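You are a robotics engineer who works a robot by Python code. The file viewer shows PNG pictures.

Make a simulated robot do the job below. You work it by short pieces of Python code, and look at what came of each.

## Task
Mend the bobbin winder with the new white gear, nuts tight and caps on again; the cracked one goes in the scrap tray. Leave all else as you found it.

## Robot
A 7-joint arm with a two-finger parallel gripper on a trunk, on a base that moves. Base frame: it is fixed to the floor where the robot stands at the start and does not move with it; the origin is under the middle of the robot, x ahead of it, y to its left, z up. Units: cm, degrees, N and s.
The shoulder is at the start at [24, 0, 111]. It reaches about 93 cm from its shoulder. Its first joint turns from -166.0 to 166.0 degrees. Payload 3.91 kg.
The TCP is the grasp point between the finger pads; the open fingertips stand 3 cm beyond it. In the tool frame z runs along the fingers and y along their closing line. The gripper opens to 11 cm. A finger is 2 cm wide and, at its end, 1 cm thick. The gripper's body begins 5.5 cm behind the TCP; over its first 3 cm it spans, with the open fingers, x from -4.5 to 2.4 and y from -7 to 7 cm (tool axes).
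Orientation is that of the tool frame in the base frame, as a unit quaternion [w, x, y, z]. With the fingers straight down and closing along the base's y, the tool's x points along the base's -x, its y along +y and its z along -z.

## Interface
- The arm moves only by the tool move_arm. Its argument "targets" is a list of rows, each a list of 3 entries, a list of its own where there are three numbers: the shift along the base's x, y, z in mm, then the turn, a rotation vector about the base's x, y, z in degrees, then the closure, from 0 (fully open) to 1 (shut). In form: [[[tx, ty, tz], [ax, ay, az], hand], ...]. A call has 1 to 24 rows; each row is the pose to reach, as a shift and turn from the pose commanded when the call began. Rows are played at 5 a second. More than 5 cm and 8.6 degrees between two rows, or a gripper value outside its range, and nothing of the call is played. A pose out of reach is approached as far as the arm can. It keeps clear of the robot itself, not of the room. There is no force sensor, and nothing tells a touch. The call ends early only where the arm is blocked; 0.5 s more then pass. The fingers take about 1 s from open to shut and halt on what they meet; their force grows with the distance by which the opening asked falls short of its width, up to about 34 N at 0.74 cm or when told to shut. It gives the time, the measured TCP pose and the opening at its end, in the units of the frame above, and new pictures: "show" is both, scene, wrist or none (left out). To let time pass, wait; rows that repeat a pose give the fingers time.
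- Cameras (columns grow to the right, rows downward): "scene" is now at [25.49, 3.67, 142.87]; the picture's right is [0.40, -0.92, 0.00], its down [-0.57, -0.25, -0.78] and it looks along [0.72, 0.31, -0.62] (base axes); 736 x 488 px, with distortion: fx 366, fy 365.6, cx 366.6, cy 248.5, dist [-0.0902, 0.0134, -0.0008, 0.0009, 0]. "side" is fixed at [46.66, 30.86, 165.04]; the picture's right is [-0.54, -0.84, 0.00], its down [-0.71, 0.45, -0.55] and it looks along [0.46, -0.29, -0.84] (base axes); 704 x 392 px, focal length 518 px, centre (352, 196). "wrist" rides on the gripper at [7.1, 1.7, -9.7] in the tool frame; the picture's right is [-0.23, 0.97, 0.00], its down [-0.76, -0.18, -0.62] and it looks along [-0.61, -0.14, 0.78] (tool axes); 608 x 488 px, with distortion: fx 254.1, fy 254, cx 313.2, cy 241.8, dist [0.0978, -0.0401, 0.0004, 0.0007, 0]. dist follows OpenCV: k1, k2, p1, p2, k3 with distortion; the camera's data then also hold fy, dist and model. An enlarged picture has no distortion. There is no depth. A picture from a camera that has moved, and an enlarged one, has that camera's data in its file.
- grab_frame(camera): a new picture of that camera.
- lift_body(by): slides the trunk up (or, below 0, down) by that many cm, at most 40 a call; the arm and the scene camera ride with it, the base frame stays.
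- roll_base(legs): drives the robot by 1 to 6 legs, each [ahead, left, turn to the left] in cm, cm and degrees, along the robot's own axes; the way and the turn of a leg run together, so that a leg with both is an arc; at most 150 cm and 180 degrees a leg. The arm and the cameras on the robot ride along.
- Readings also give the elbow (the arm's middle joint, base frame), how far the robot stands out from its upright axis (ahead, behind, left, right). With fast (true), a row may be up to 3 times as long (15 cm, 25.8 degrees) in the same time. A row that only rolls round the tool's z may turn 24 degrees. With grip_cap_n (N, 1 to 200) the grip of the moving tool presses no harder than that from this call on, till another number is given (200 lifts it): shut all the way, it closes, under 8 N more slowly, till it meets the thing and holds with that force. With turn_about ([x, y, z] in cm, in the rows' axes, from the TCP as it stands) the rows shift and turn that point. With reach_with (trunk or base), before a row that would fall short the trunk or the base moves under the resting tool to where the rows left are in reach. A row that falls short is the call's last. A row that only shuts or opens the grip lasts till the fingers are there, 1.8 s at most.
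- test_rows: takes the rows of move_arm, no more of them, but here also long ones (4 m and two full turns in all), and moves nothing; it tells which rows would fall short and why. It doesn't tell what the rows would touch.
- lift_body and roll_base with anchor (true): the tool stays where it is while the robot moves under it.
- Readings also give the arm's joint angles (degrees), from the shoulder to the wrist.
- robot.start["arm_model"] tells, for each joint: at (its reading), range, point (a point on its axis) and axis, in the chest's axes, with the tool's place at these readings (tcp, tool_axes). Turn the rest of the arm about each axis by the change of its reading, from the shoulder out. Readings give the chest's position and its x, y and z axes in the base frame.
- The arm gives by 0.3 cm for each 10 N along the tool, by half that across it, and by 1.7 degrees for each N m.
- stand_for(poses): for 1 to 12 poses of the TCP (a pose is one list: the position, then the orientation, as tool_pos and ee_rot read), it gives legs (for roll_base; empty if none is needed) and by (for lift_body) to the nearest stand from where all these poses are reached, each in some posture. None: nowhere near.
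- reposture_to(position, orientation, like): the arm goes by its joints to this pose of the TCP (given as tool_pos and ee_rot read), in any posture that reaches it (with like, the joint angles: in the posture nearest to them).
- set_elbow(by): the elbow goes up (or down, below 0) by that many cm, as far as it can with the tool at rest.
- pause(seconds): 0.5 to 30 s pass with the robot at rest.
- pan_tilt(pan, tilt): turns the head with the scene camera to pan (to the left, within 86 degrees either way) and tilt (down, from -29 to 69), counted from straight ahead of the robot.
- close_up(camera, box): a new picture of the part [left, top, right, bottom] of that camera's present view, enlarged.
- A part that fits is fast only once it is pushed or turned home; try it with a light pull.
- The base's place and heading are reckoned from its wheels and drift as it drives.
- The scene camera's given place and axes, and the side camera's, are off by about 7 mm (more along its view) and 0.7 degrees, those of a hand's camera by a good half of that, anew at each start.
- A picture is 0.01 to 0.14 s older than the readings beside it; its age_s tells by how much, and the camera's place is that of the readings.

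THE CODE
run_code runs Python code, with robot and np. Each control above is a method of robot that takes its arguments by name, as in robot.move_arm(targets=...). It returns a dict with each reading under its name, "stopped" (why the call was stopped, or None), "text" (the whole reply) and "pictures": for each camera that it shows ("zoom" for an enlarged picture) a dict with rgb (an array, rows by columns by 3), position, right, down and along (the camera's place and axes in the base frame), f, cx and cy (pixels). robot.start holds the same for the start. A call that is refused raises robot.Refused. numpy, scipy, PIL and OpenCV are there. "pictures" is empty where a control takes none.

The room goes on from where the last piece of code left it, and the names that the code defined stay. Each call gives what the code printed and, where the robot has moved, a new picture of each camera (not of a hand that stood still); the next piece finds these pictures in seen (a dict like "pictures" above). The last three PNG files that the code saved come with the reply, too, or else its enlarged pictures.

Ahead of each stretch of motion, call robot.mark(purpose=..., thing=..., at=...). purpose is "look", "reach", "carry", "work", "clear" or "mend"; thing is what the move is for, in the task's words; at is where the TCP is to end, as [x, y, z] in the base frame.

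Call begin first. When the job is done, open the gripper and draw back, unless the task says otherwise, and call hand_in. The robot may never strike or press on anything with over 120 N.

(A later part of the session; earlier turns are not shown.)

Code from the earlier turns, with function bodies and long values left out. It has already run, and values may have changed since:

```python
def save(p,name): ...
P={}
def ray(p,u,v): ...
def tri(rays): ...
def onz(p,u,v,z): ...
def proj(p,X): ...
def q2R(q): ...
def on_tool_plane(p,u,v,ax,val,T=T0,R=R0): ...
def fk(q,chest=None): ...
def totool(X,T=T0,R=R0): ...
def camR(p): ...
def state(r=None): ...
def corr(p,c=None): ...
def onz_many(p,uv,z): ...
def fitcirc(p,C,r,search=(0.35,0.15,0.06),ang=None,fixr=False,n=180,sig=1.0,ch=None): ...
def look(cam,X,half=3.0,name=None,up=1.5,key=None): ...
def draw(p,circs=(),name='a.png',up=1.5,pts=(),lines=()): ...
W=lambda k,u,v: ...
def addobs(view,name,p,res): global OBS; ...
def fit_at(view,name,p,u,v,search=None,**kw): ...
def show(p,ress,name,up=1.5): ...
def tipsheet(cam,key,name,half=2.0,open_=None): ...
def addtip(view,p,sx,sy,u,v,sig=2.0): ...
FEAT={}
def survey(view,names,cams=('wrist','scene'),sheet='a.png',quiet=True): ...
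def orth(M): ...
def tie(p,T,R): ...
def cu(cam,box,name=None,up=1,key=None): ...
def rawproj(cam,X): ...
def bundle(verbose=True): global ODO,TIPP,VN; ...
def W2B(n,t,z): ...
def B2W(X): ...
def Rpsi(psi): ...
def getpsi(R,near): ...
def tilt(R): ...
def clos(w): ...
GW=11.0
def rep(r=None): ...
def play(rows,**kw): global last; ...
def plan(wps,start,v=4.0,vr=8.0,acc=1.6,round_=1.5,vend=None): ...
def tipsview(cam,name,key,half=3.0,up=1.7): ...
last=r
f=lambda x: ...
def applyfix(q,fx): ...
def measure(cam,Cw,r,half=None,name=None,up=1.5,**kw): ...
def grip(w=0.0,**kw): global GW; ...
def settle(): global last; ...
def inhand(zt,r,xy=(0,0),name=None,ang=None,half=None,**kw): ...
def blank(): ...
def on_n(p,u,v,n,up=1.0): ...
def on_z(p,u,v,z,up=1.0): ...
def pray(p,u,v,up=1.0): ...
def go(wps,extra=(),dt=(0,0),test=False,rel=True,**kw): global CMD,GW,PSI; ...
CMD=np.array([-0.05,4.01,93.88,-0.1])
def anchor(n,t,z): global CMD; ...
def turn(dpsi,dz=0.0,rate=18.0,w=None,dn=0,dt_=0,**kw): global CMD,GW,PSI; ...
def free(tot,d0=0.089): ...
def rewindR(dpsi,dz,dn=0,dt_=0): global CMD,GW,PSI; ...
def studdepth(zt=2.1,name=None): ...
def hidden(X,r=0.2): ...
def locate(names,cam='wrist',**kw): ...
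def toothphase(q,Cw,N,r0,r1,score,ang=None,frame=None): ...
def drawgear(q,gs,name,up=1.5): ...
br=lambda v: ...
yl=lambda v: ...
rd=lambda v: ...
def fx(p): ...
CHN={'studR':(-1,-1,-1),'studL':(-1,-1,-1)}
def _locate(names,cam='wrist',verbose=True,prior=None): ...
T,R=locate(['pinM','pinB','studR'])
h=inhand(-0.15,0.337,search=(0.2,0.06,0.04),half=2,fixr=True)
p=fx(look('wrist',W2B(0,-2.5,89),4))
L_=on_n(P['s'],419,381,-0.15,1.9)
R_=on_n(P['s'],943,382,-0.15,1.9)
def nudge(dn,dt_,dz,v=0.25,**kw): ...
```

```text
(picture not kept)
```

```python
locate(['nutT','d1','d2','d3','spool','studL','studR'],'scene')
T,R=locate(['pinM','pinB'])
print('bore bottom',B2W(T+R@np.array([0.025,0.021,4.67])))
look('scene',W2B(0,4,91.5),3.3,'a.png',1.9,key='s'); P['s']=fx(P['s'])
```

```text
locate scene ['nutT', 'd1', 'd2', 'd3', 'spool', 'studL', 'studR'] d [-0.032  0.023  0.041] rot [-0.01   0.006 -0.021] rms 0.21
locate wrist ['pinM', 'pinB'] d [ 0.065  0.031 -0.038] rot [-0.001 -0.001  0.004] rms 0.41
   tool seen at [ 0.012  3.988 96.532] psi 90.13 tilt [-0.01  0.14] | cmd [ 0.11  3.92 96.4  90.  ]
bore bottom [-0.01   3.974 91.862]
at 218 s; pictures: a.png
```

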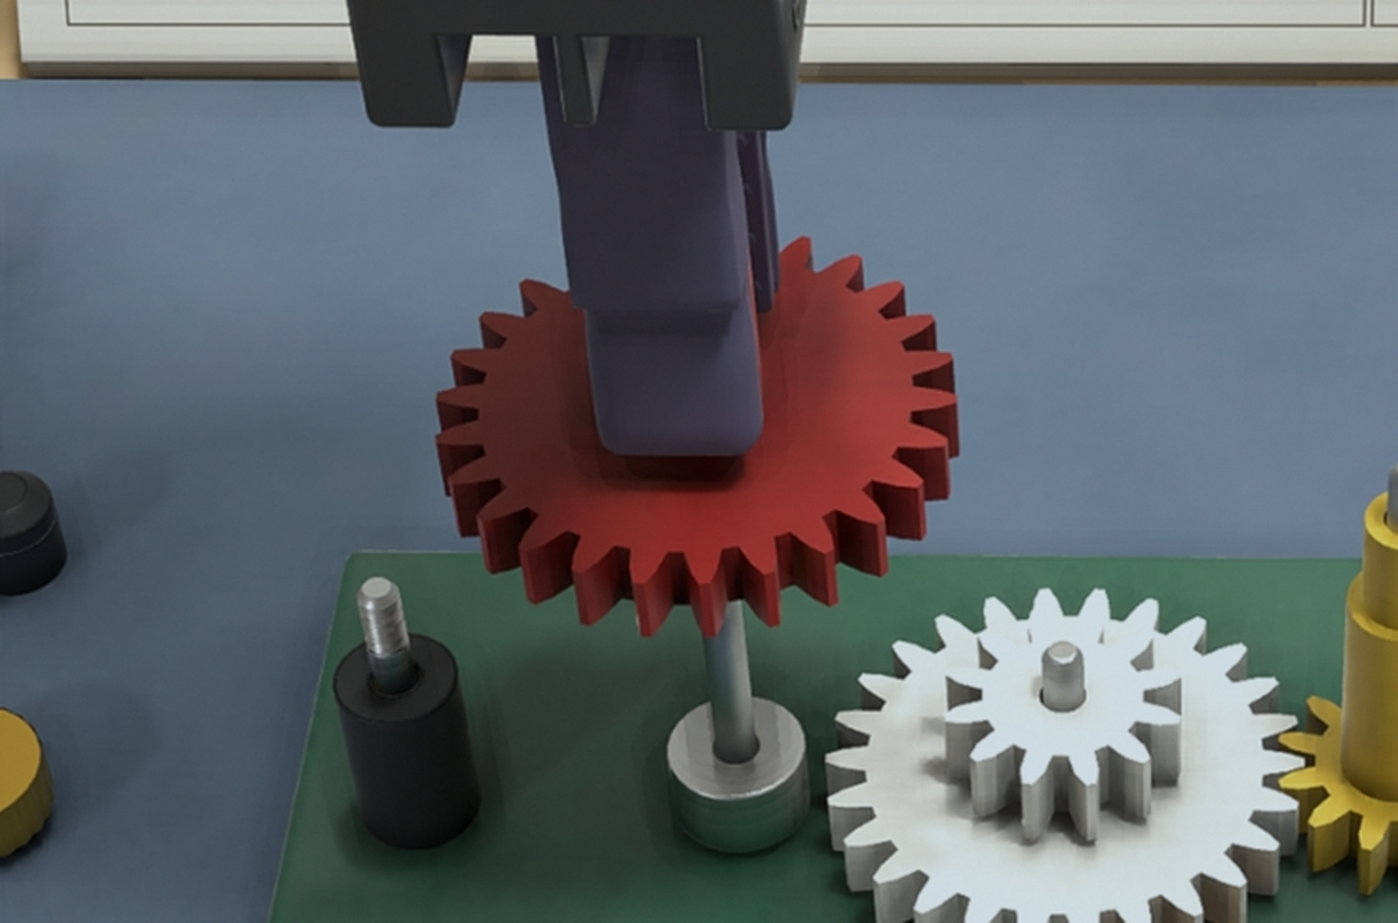

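```python
z0=B2W(T)[2]
nudge(-0.01,0.02,-0.9,v=0.22)
T,R=locate(['pinM','pinB']); dz=z0-B2W(T)[2]; print('went down',dz)
if dz>0.6 and not last['stopped']:
    go([(CMD[0],CMD[1],91.85,90,0)],v=0.6)
blank()
```

```text
5 rows; t=219.0 W [ 0.041  4.096 95.62 ] psi 90.05 tilt [-0.3   0.21] w 1.67 j [-68.6, 109.0, 77.3, 113.5, 67.4, 93.8, 42.8] trunk -51.5 
locate wrist ['pinM', 'pinB'] d [ 0.007 -0.122 -0.035] rot [-0.006  0.     0.003] rms 0.42
   tool seen at [ 0.047  3.974 95.585] psi 90.04 tilt [-0.35  0.2 ] | cmd [ 0.1   3.94 95.5  90.  ]
went down 0.9464282797155619
7 rows; t=220.7 W [ 0.037  4.118 92.03 ] psi 89.98 tilt [-0.14  0.18] w 1.67 j [-68.7, 106.7, 80.9, 116.0, 71.1, 90.8, 41.9] trunk -51.5
at 221 s; pictures: scene, wrist, side, z.png
```

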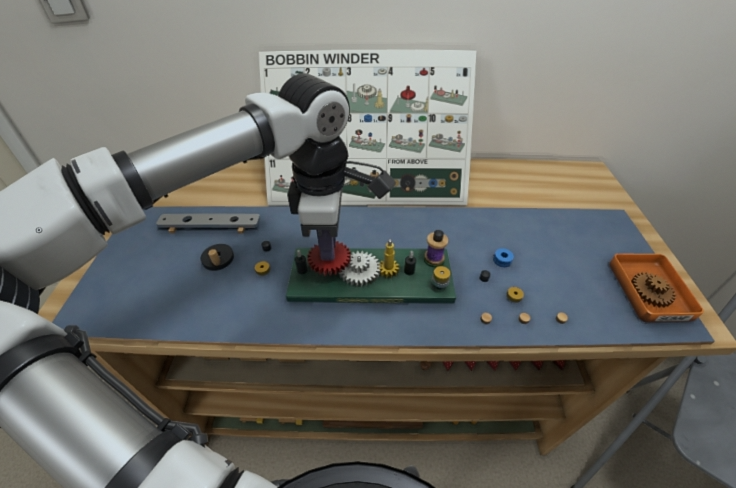

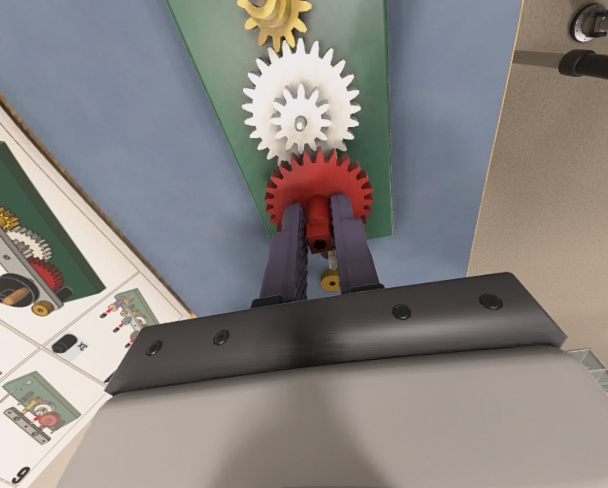

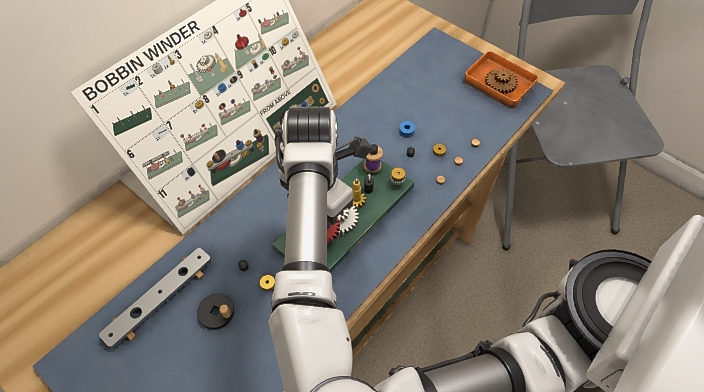

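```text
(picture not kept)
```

```python
T,R=locate(['pinM','pinB','studL'])
w=B2W(T+R@np.array([0.025,0.021,3.67])); print('gear top centre',w)
q=fx(look('wrist',W2B(0,0.8,87.3),3.5,None))
pr=toothphase(q,w,26,3.15,3.4,lambda v:v[...,0]-v[...,1],ang=[(215,8)]); pp=toothphase(q,(-0.04,-0.79,86.9),12,1.35,1.6,lambda v:v.mean(-1),ang=[(180,6)]); print(pr,pp)
drawgear(q,[(w,26,3.5,pr[0]),((-0.04,-0.79,86.9),12,1.75,pp[0])],'a.png',1.5);
```

```text
locate wrist ['pinM'] d [-0.005 -0.131 -0.03 ] rot [-0.002 -0.    -0.   ] rms 0.35
   tool seen at [ 0.031  3.987 92.   ] psi 89.92 tilt [-0.18  0.16] | cmd [ 0.1   3.94 91.85 90.  ]
gear top centre [-0.001  3.972 88.33 ]
(np.float64(7.044998868682264), np.float64(20.203505222951758)) (np.float64(14.500658759799855), np.float64(26.17299080958898))
at 221 s; pictures: a.png
```

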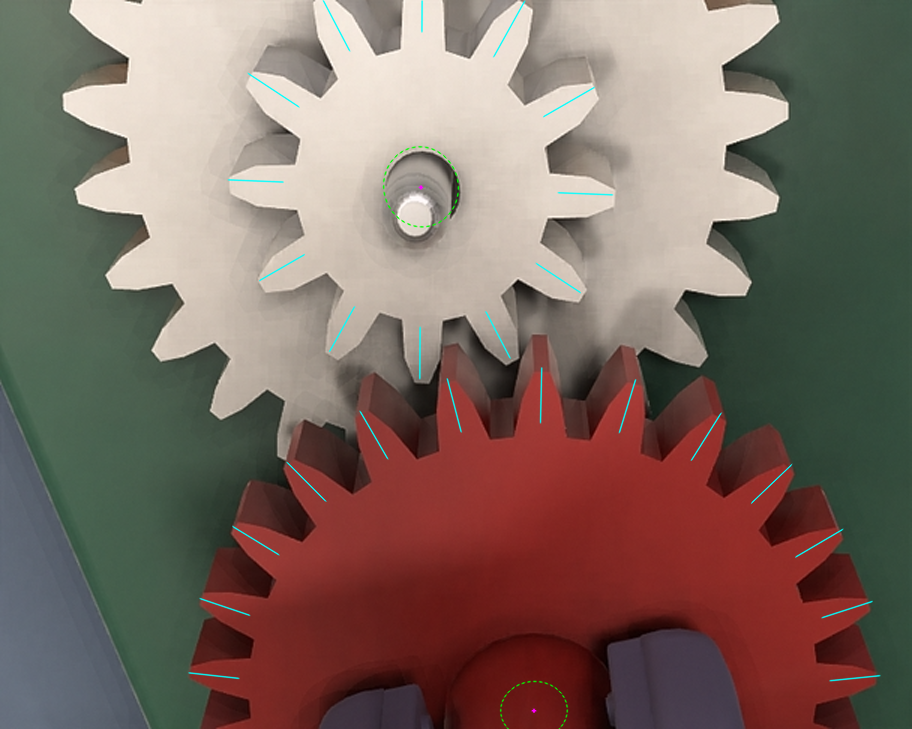

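```python
go([(CMD[0]-0.03,CMD[1]+0.02,91.0,90,0,0.25),(CMD[0]-0.03,CMD[1]+0.02,90.17,90,0,0.35)],v=0.35)
blank()
```

```text
7 rows; t=222.3 W [-0.102  4.107 90.48 ] psi 90.05 tilt [0.18 0.14] w 1.67 j [-68.7, 105.7, 82.4, 116.9, 72.8, 89.6, 41.4] trunk -51.5
at 222 s; pictures: scene, wrist, side, z.png
```

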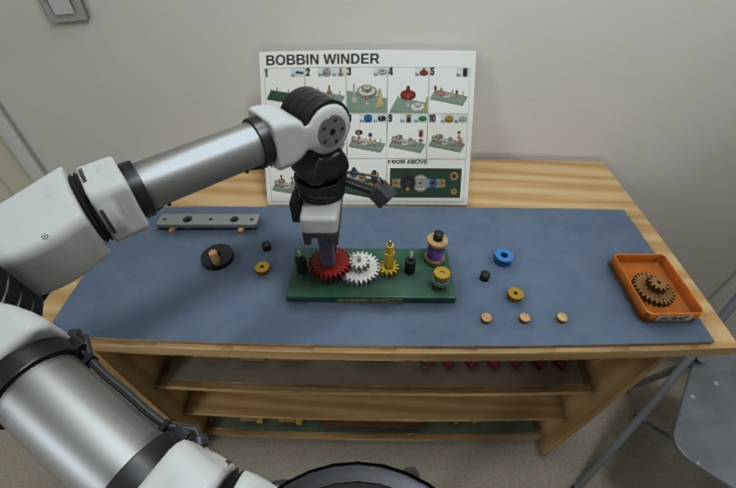

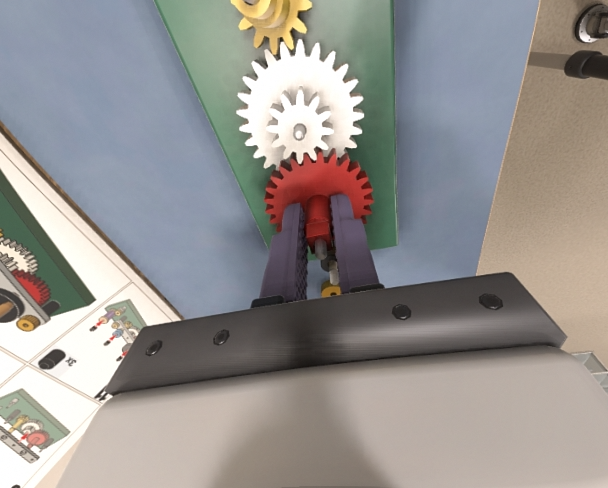

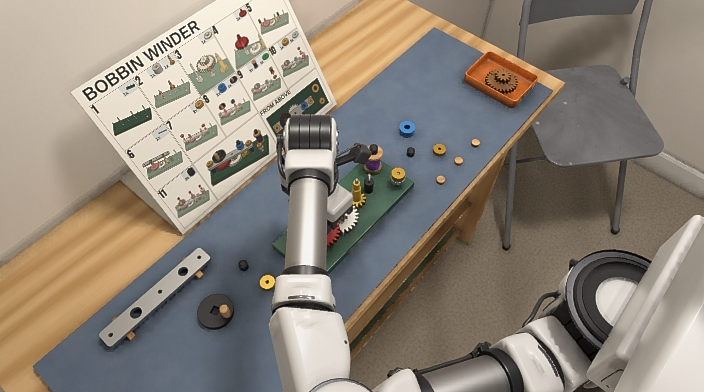

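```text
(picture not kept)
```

```python
locate(['nutT','d1','d2','d3','spool','studL','studR'],'scene')
q=fx(look('scene',W2B(0,1.5,86.5),3.5,None))
drawgear(q,[((-0.025,4.0,86.72),26,3.5,7.1)],'a.png',1.6)
look('wrist',W2B(0,3.0,87.5),4,'b.png',1.2)
```

```text
locate scene ['nutT', 'd1', 'd2', 'd3', 'spool', 'studL', 'studR'] d [-0.014  0.018  0.029] rot [-0.01   0.014 -0.02 ] rms 0.32
at 222 s; pictures: a.png, b.png
```

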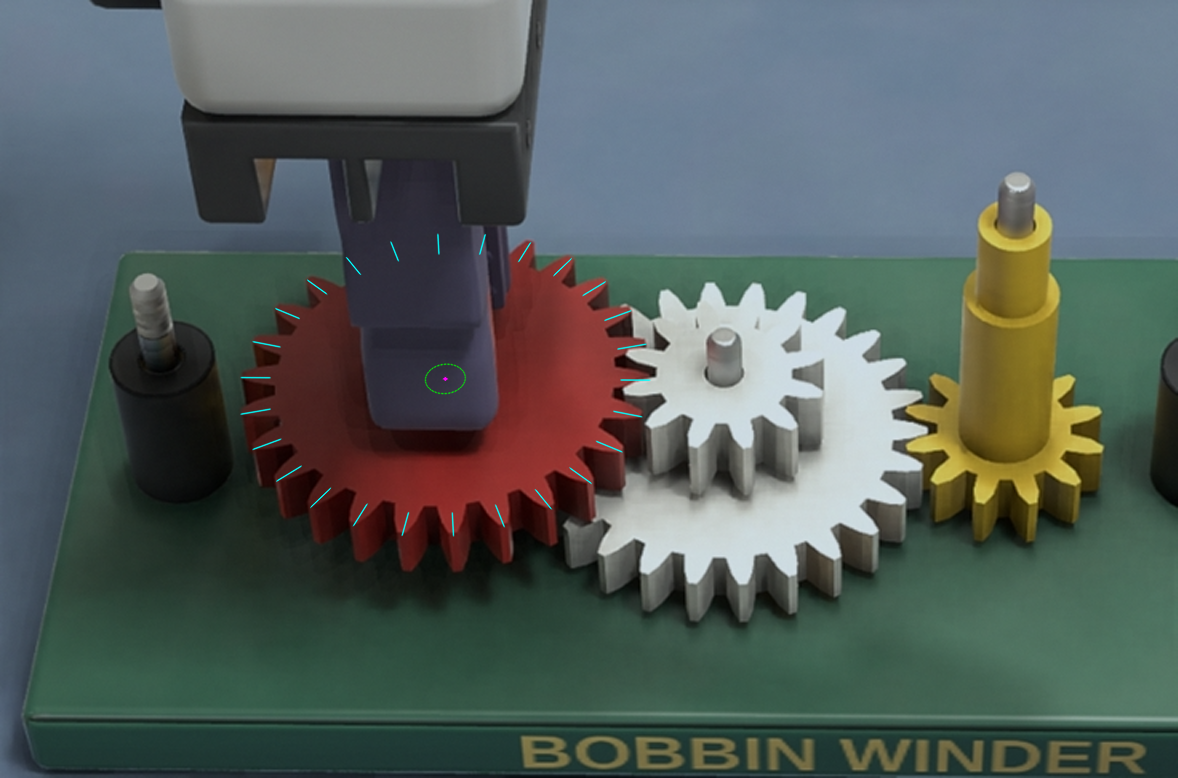

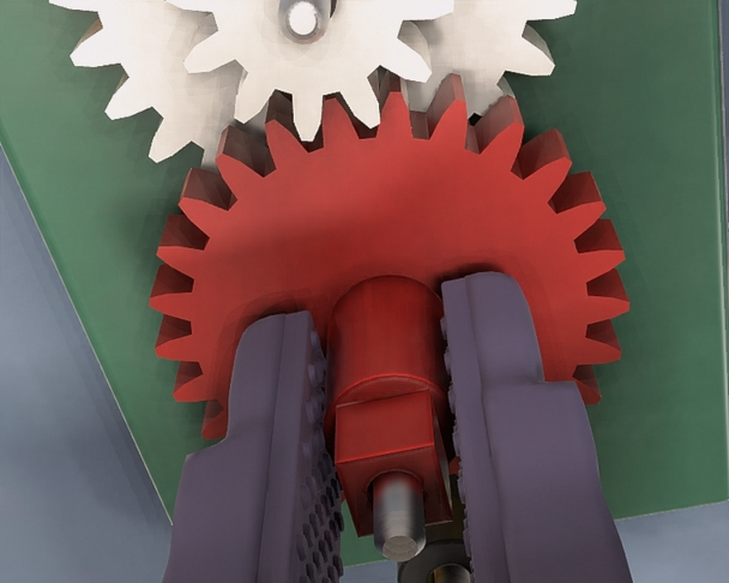

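```python
anchor(0.0,4.0,90.28)
robot.mark(purpose='clear',thing='red gear',at=list(W2B(0,4,95)))
grip(2.8)
robot.mark(purpose='reach',thing='bridge',at=list(W2B(12.8,29.45,86.65)))
go([(0,4,94.5,90,2.8),(0.3,4.6,96.8,90,2.9),(12.8,29.45,94.5,90,4.3),(12.8,29.45,88.8,90,4.3)],v=3.8,round_=2.0)
blank()
```

```text
t=223.4 W [-0.082  4.174 90.16 ] psi 90.05 tilt [0.11 0.23] w 2.78 j [-68.7, 105.5, 82.8, 117.1, 73.1, 89.3, 41.3] trunk -51.5 
16 rows; t=227.5 W [12.875 29.619 88.96 ] psi 90.05 tilt [ 0.16 -0.02] w 4.27 j [-63.5, 99.1, 88.8, 66.9, 82.0, 94.5, 86.8] trunk -51.5
at 228 s; pictures: scene, wrist, side, z.png
```

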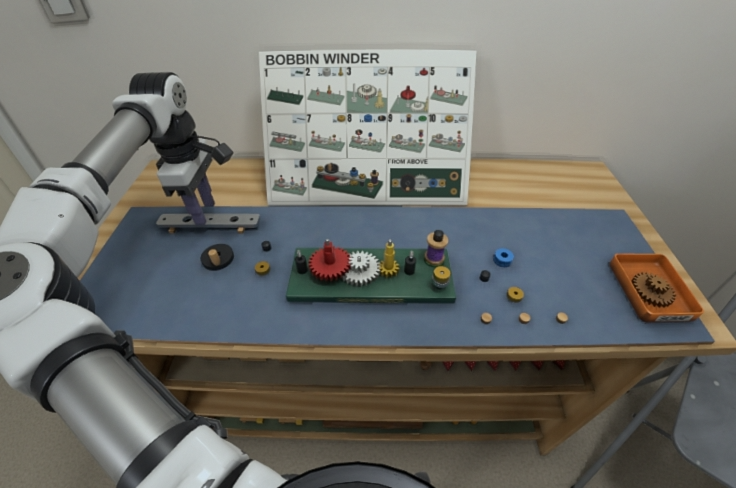

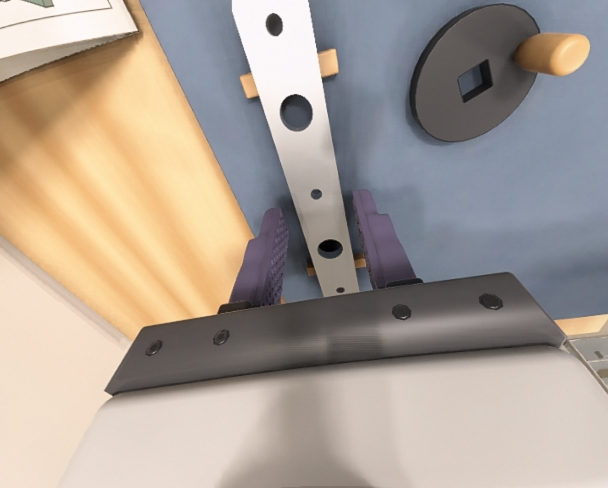

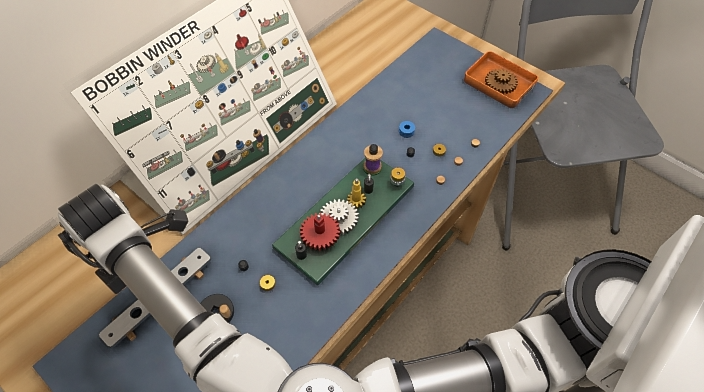

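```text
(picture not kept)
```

```python
locate(['nutT','d1','d2','d3','spool','studL','studR'],'scene')
h1=inhand(4.35,0.375,xy=(0.52,0),search=(0.3,0.1,0.04),fixr=True,name='a.png',half=3)
h2=inhand(4.35,0.375,xy=(8.82,0),search=(0.3,0.1,0.04),fixr=True)
d=np.linalg.norm((h2['tool']-h1['tool'])[:2]); print('hole distance',d,'-> depth',(4.35-h1['q']['position'][2]*-1)*8.29/d-h1['q']['position'][2])
look('scene',W2B(0,0,87),7.5,'b.png',1.5)
```

```text
locate scene ['nutT', 'd1', 'd2', 'd3', 'spool', 'studL', 'studR'] d [-0.024  0.03   0.042] rot [-0.019  0.007 -0.026] rms 0.31
in hand [ 0.575 -0.012  4.35 ] r 0.375 frac 1.00 rms 0.002
in hand [8.85  0.005 4.35 ] r 0.375 frac 1.00 rms 0.001
hole distance 8.27505258109672 -> depth 4.3768562673258575
at 228 s; pictures: a.png, b.png
```

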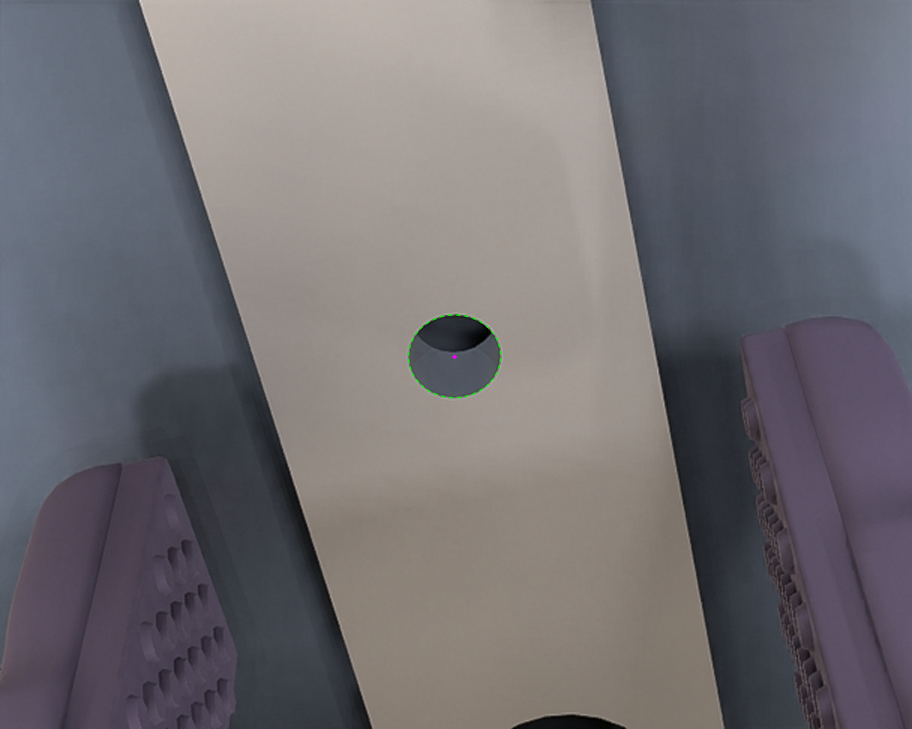

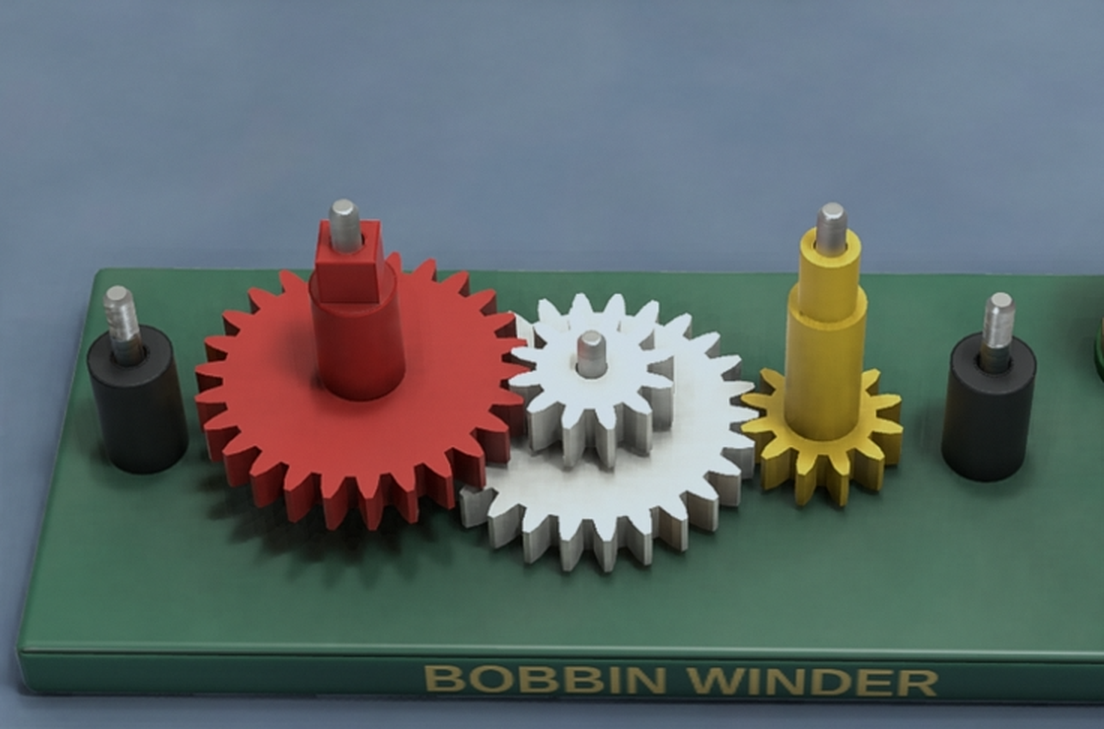

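```python
nudge(0.0,-0.03,-2.18,v=1.2)
grip(0)
h1=inhand(2.2,0.375,xy=(0.52,0),search=(0.2,0.08,0.04),fixr=True)
h2=inhand(2.2,0.375,xy=(8.82,0),search=(0.2,0.08,0.04),fixr=True)
d=np.linalg.norm((h2['tool']-h1['tool'])[:2]); print('hole distance',d)
tx=-0.79+h1['tool'][0]+0.0; print('tool t target',tx)
robot.mark(purpose='carry',thing='bridge',at=list(W2B(0,-0.25,90.15)))
go([(CMD[0],CMD[1],89.5,90,0),(12,27.5,97,90,0),(0.02,tx,97.6,90,0),(0.02,tx,95.2,90,0,1.2)],v=3.6,round_=2.0)
blank()
```

```text
3 rows; t=228.5 W [12.854 29.479 86.67 ] psi 90.14 tilt [ 0.16 -0.02] w 4.27 j [-63.8, 97.6, 89.8, 68.0, 83.0, 92.9, 86.2] trunk -51.5 
t=229.7 W [12.854 29.479 86.66 ] psi 90.14 tilt [ 0.16 -0.02] w 3.11 j [-63.8, 97.6, 89.8, 68.0, 83.0, 92.9, 86.2] trunk -51.5 
in hand [0.439 0.005 2.2  ] r 0.376 frac 1.00 rms 0.002
in hand [8.722 0.026 2.2  ] r 0.376 frac 1.00 rms 0.001
hole distance 8.283460461817555
tool t target -0.3514045812513277
18 rows; t=233.7 W [ 0.031 -0.47  95.12 ] psi 90.14 tilt [ 0.23 -0.11] w 3.11 j [-63.8, 110.7, 78.1, 114.8, 66.4, 91.4, 37.1] trunk -51.5
at 234 s; pictures: scene, wrist, side, z.png
```

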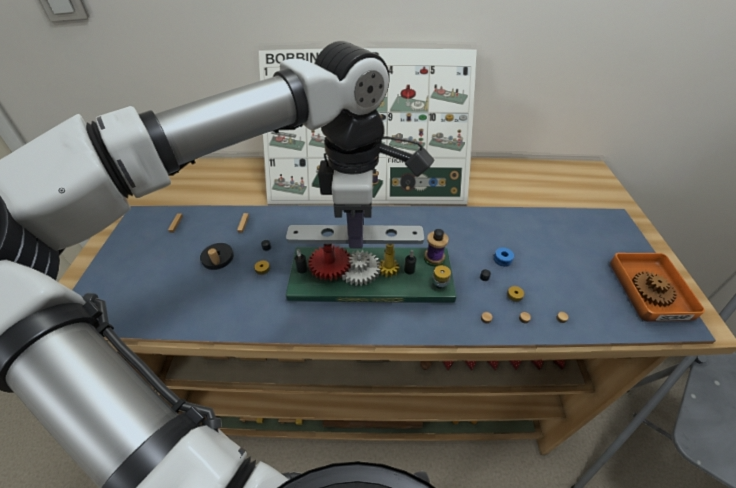

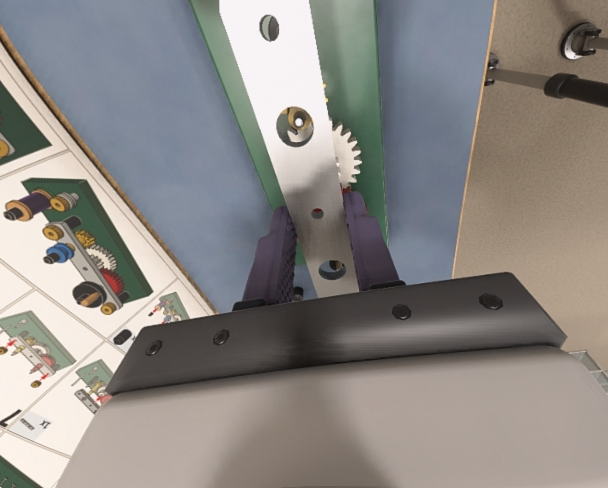

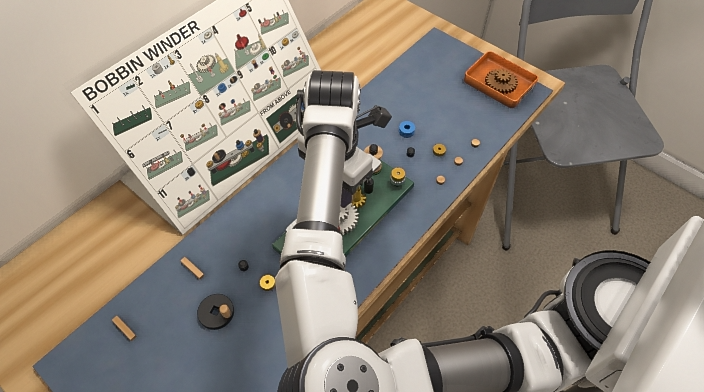

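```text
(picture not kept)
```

```python
locate(['nutT','d1','d2','d3','spool','studL','studR'],'scene')
def bridge_state(zt=2.2):
    h1=inhand(zt,0.375,xy=(0.52,0),search=(0.2,0.08,0.04),fixr=True); h2=inhand(zt,0.375,xy=(8.82,0),search=(0.2,0.08,0.04),fixr=True)
    return h1['tool'],h2['tool']
b1,b2=bridge_state(); z=CMD[2]-2.2
for nm,t_,r_ in [('L',8.815,0.375),('C',4.0,0.97),('B',-5.58,0.86),('R',-9.088,0.375)]:
    m=measure('scene',(0,t_,z),r_,search=(0.3,0.1,0.05),half=1.5); print(nm,'dt %.3f'%(m['W'][1]-t_))
p=look('wrist',W2B(0,-6,92),4.5,'a.png',1.7,key='t')
```

```text
locate scene ['nutT', 'd1', 'd2', 'd3', 'spool', 'studL', 'studR'] d [-0.028  0.023  0.035] rot [-0.008  0.006 -0.019] rms 0.23
in hand [0.439 0.005 2.2  ] r 0.377 frac 1.00 rms 0.004
in hand [8.723 0.03  2.2  ] r 0.376 frac 1.00 rms 0.001
scene circle [-0.093  8.646 93.   ] r 0.366 frac 1.00 rms 0.006
L dt -0.169
scene circle [-0.098  3.861 93.   ] r 0.967 frac 0.99 rms 0.007
C dt -0.139
scene circle [-0.071 -5.694 93.   ] r 0.867 frac 1.00 rms 0.005
B dt -0.114
scene circle [-0.06  -9.197 93.   ] r 0.367 frac 1.00 rms 0.006
R dt -0.109
at 234 s; pictures: a.png
```

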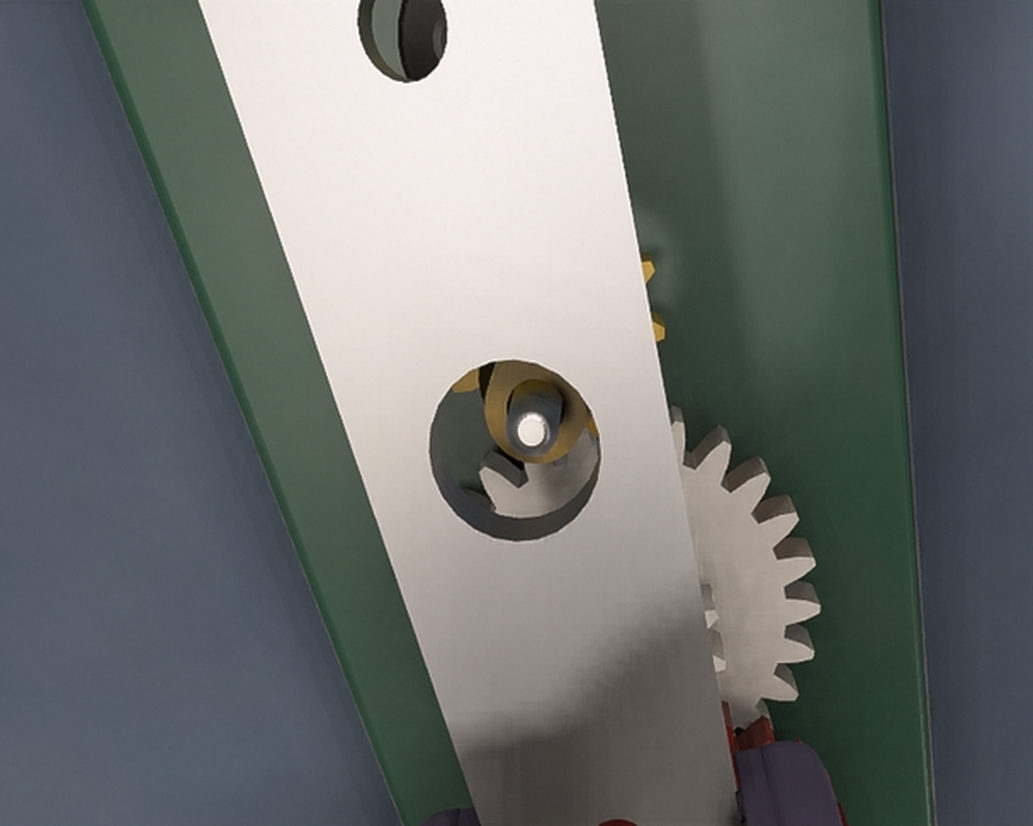

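```python
T,R=locate(['pinB']); print('mid hole',B2W(T+R@b1),'R hole',B2W(T+R@b2))
dn=-0.025-B2W(T+R@(0.5*(b1+b2)))[0]; print(dn)
robot.mark(purpose='work',thing='bridge',at=list(W2B(0,-0.35,90.15)))
nudge(np.clip(dn*0.7,-.1,.1),0.09,-1.25,v=0.5)
blank()
```

```text
locate wrist ['pinB'] d [0.016 0.008 0.007] rot [ 0. -0.  0.] rms 0.47
   tool seen at [ 0.047 -0.463 95.127] psi 90.07 tilt [ 0.17 -0.13] | cmd [ 0.02  -0.351 95.2   90.   ]
mid hole [ 0.049 -0.906 92.928] R hole [ 0.035 -9.191 92.947]
-0.06691630706189278
3 rows; t=234.6 W [ 0.023 -0.249 93.84 ] psi 90.14 tilt [0.25 0.05] w 3.11 j [-64.0, 109.9, 79.3, 115.8, 67.6, 90.4, 36.8] trunk -51.5
at 235 s; pictures: scene, wrist, side, z.png
```

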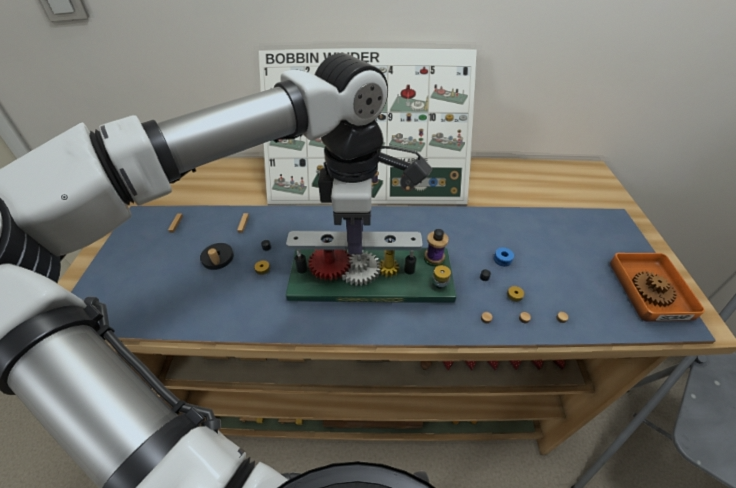

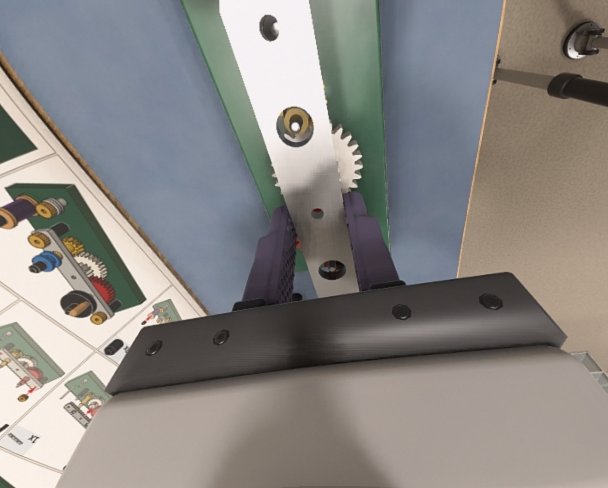

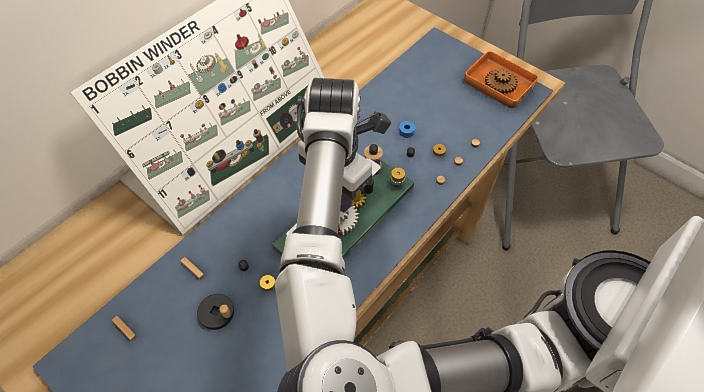

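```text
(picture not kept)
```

```python
def bridge_check(zg):
    locate(['nutT','d1','d2','d3','spool','studL','studR'],'scene')
    T,R=locate(['pinB','pinC']); 
    print('wrist: mid hole',B2W(T+R@b1),'R hole',B2W(T+R@b2),'L hole',B2W(T+R@(b1+(b1-b2)*9.605/8.297)))
    ms={}
    for nm,t_,r_ in [('L',8.815,0.375),('R',-9.088,0.375)]: ms[nm]=measure('scene',(0,t_,zg),r_,search=(0.3,0.1,0.05),half=1.5)
    o=ms['L']['q']['position']; k=17.903/np.linalg.norm(ms['L']['C']-ms['R']['C'])
    for nm in ms: print('scene scaled',nm,B2W(o+(ms[nm]['C']-o)*k))
    return T,R
T,R=bridge_check(91.65)
p=fx(look('wrist',W2B(0,-5.58,91.6),1.8)); draw(p,[(FEAT['pinB'][:3],0.3)],'a.png',1.2)
look('scene',W2B(0,0,90),7.5,'b.png',1.7);
```

```text
locate scene ['nutT', 'd1', 'd2', 'd3', 'spool', 'studL', 'studR'] d [-0.018  0.051  0.056] rot [-0.025  0.024 -0.051] rms 0.50
locate wrist ['pinB', 'pinC'] d [-0.045 -0.068  0.019] rot [0.001 0.001 0.002] rms 0.52
   tool seen at [-0.022 -0.317 93.859] psi 90.11 tilt [ 0.18 -0.01] | cmd [-0.027 -0.261 93.95  90.   ]
wrist: mid hole [-0.019 -0.756 91.66 ] R hole [-0.028 -9.041 91.662] L hole [-0.008  8.834 91.657]
scene circle [ 0.004  8.833 91.65 ] r 0.368 frac 1.00 rms 0.007
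scene circle [-0.009 -9.074 91.65 ] r 0.368 frac 1.00 rms 0.009
scene scaled L [-0.003  8.831 91.658]
scene scaled R [-0.016 -9.072 91.658]
at 235 s; pictures: a.png, b.png
```

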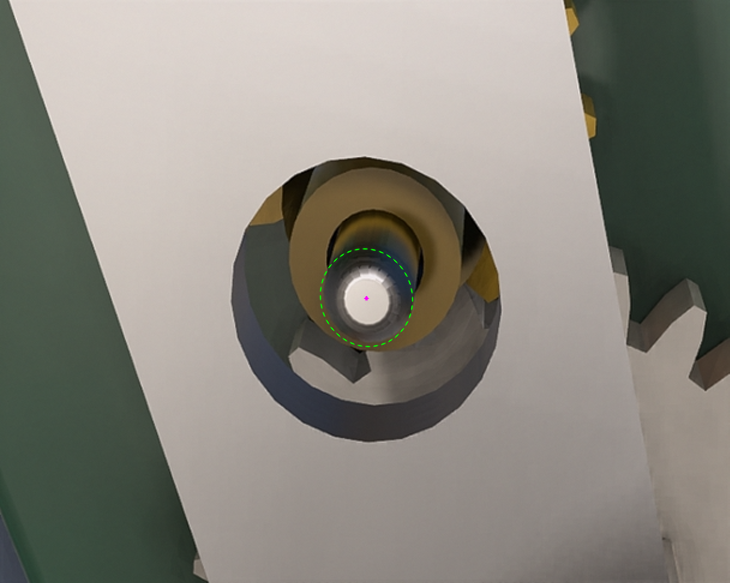

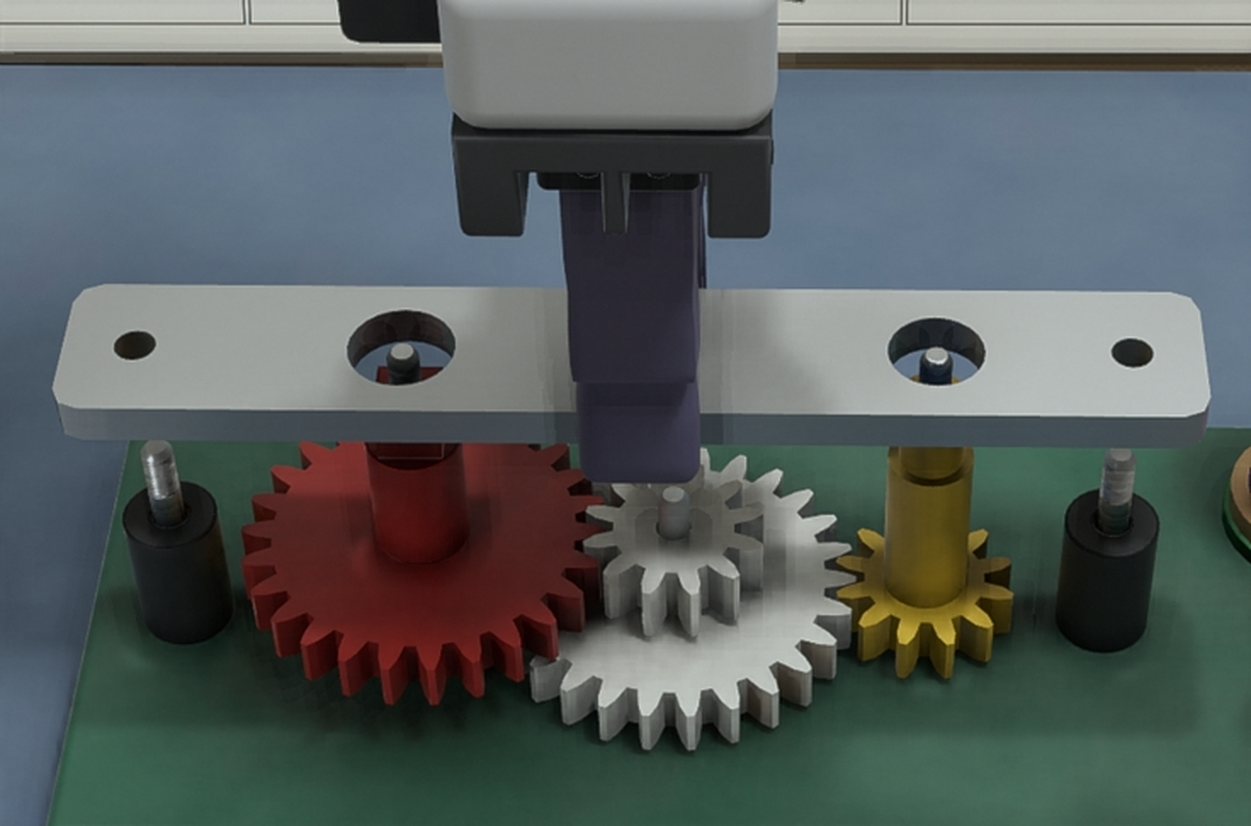

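```python
T,R=bridge_check(91.66)
look('scene',W2B(0,0,89.5),11,'a.png',1.5)
look('wrist',W2B(0,-4,90),7,'b.png',1.5)
look('side',W2B(0,0,89.5),11,'c.png',1.5)
```

```text
locate scene ['nutT', 'd1', 'd2', 'd3', 'spool', 'studL', 'studR'] d [-0.02   0.045  0.052] rot [-0.023  0.023 -0.045] rms 0.39
locate wrist ['pinB', 'pinC'] d [-0.045 -0.068  0.019] rot [0.001 0.001 0.002] rms 0.52
   tool seen at [-0.022 -0.317 93.859] psi 90.11 tilt [ 0.18 -0.01] | cmd [-0.027 -0.261 93.95  90.   ]
wrist: mid hole [-0.019 -0.757 91.659] R hole [-0.028 -9.041 91.662] L hole [-0.008  8.834 91.657]
scene circle [-0.023  8.825 91.66 ] r 0.368 frac 0.99 rms 0.008
scene circle [-0.007 -9.074 91.66 ] r 0.368 frac 1.00 rms 0.006
scene scaled L [-0.012  8.828 91.649]
scene scaled R [ 0.004 -9.075 91.649]
at 235 s; pictures: a.png, b.png, c.png
```

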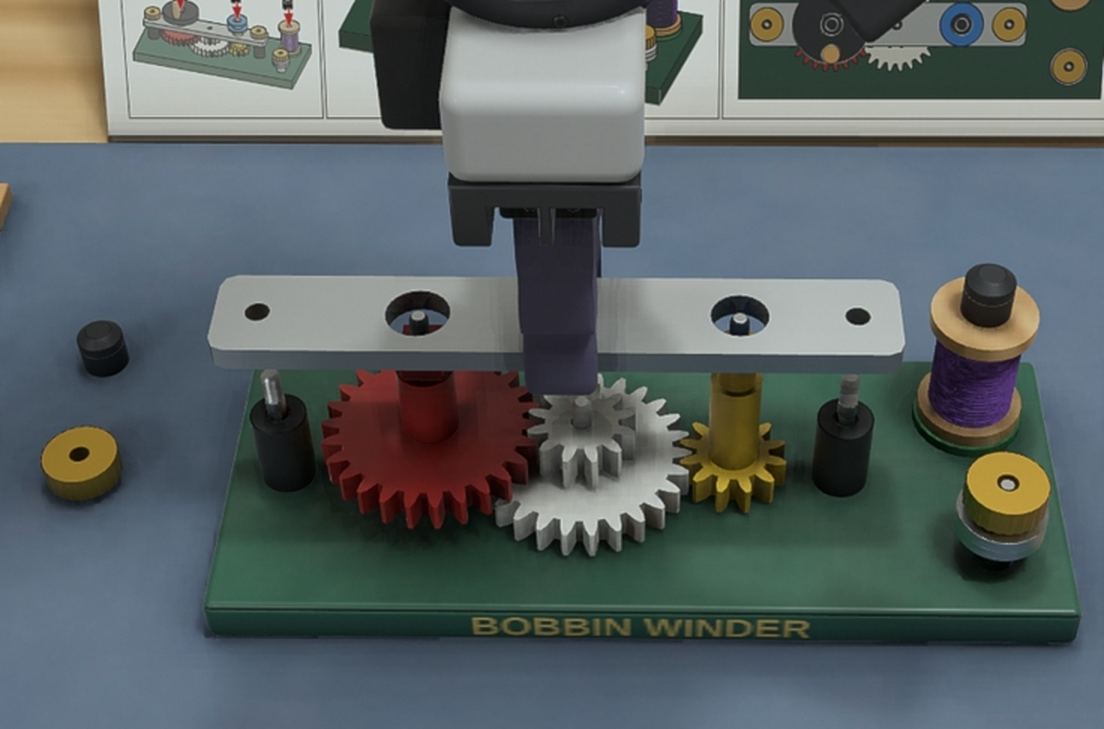

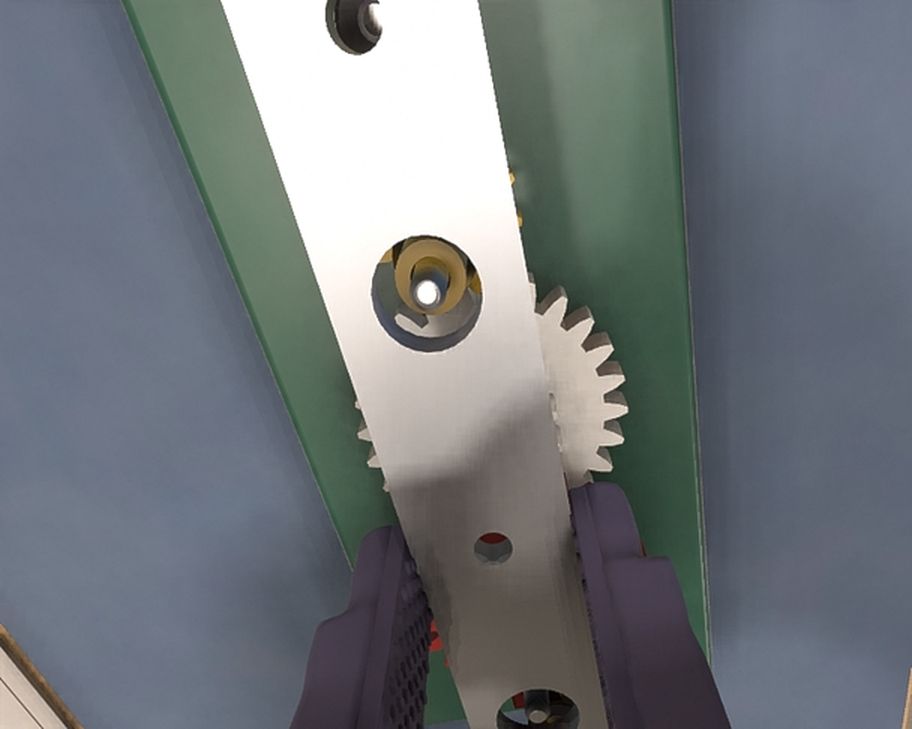

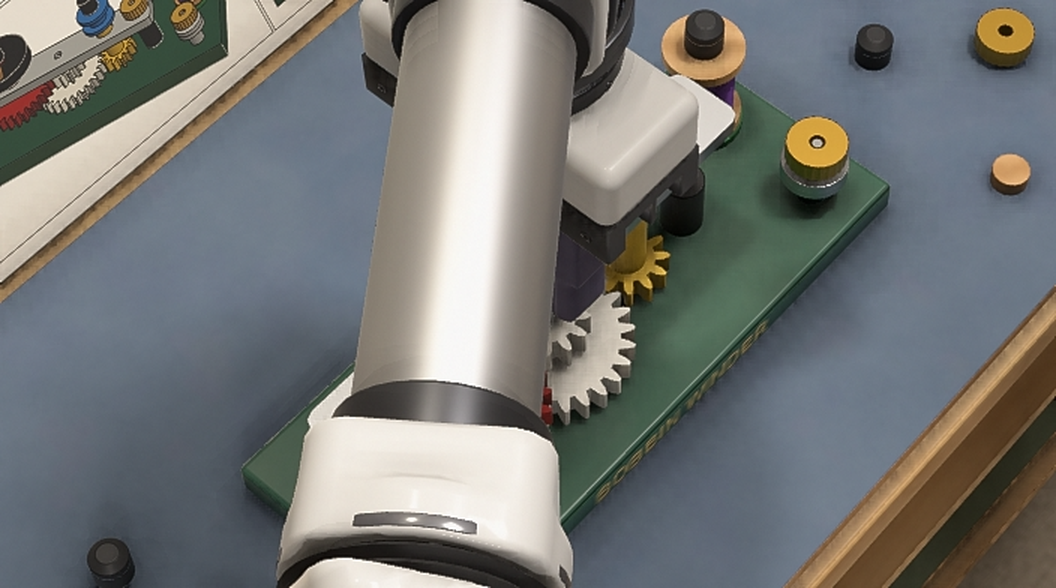

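```python
robot.mark(purpose='work',thing='bridge',at=[float(x) for x in W2B(-0.02,-0.33,90.14)])
nudge(0,-0.02,-1.33,v=0.3)
```

```text
5 rows; t=235.9 W [ 0.12  -0.382 92.66 ] psi 90.14 tilt [ 0.16 -0.02] w 3.11 j [-63.9, 109.1, 80.7, 116.6, 69.0, 89.3, 36.4] trunk -51.5
at 236 s; pictures: scene, wrist, side
```

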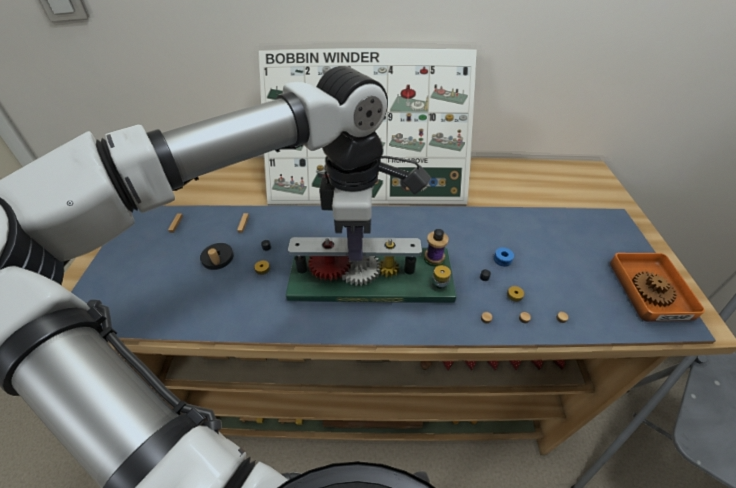

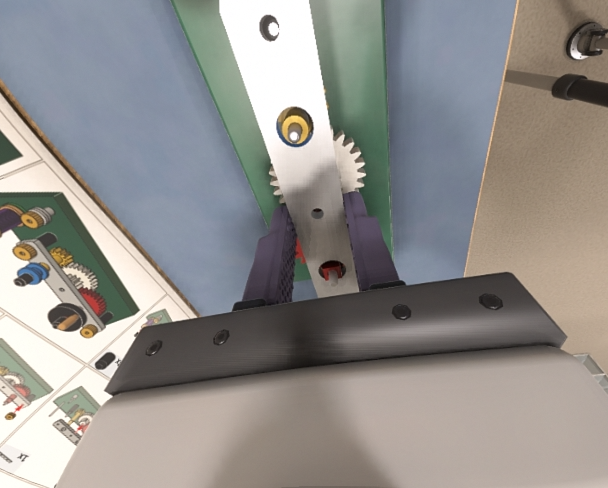

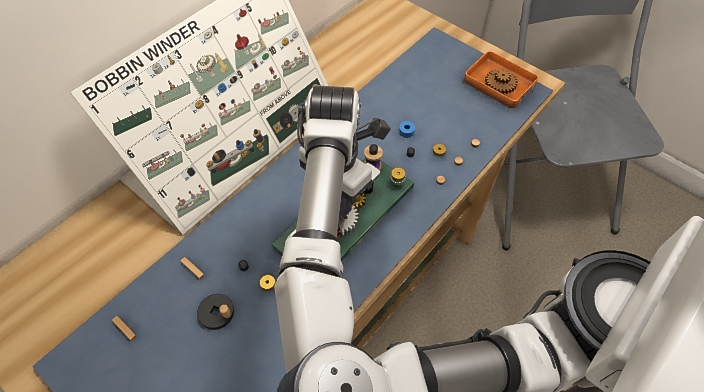

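```python
T,R=bridge_check(90.33)
look('scene',W2B(0,0,89),11,'a.png',1.5)
look('wrist',W2B(0,-4,90),7,'b.png',1.5)
```

```text
drop studL 2.8
locate scene ['nutT', 'd1', 'd2', 'd3', 'spool', 'studR'] d [-0.014  0.011  0.054] rot [ 0.018  0.026 -0.044] rms 0.69
locate wrist ['pinB', 'pinC'] d [-0.124  0.006 -0.123] rot [-0.005 -0.001  0.002] rms 0.53
   tool seen at [-0.004 -0.376 92.537] psi 90.06 tilt [ 0.18 -0.06] | cmd [-0.027 -0.281 92.62  90.   ]
wrist: mid hole [-0.002 -0.817 90.338] R hole [-0.019 -9.101 90.346] L hole [ 0.018  8.773 90.327]
scene circle [-0.035  8.775 90.33 ] r 0.367 frac 0.99 rms 0.008
scene circle [-0.041 -9.108 90.33 ] r 0.367 frac 1.00 rms 0.006
scene scaled L [ 0.008  8.788 90.286]
scene scaled R [ 0.003 -9.115 90.286]
at 236 s; pictures: a.png, b.png
```

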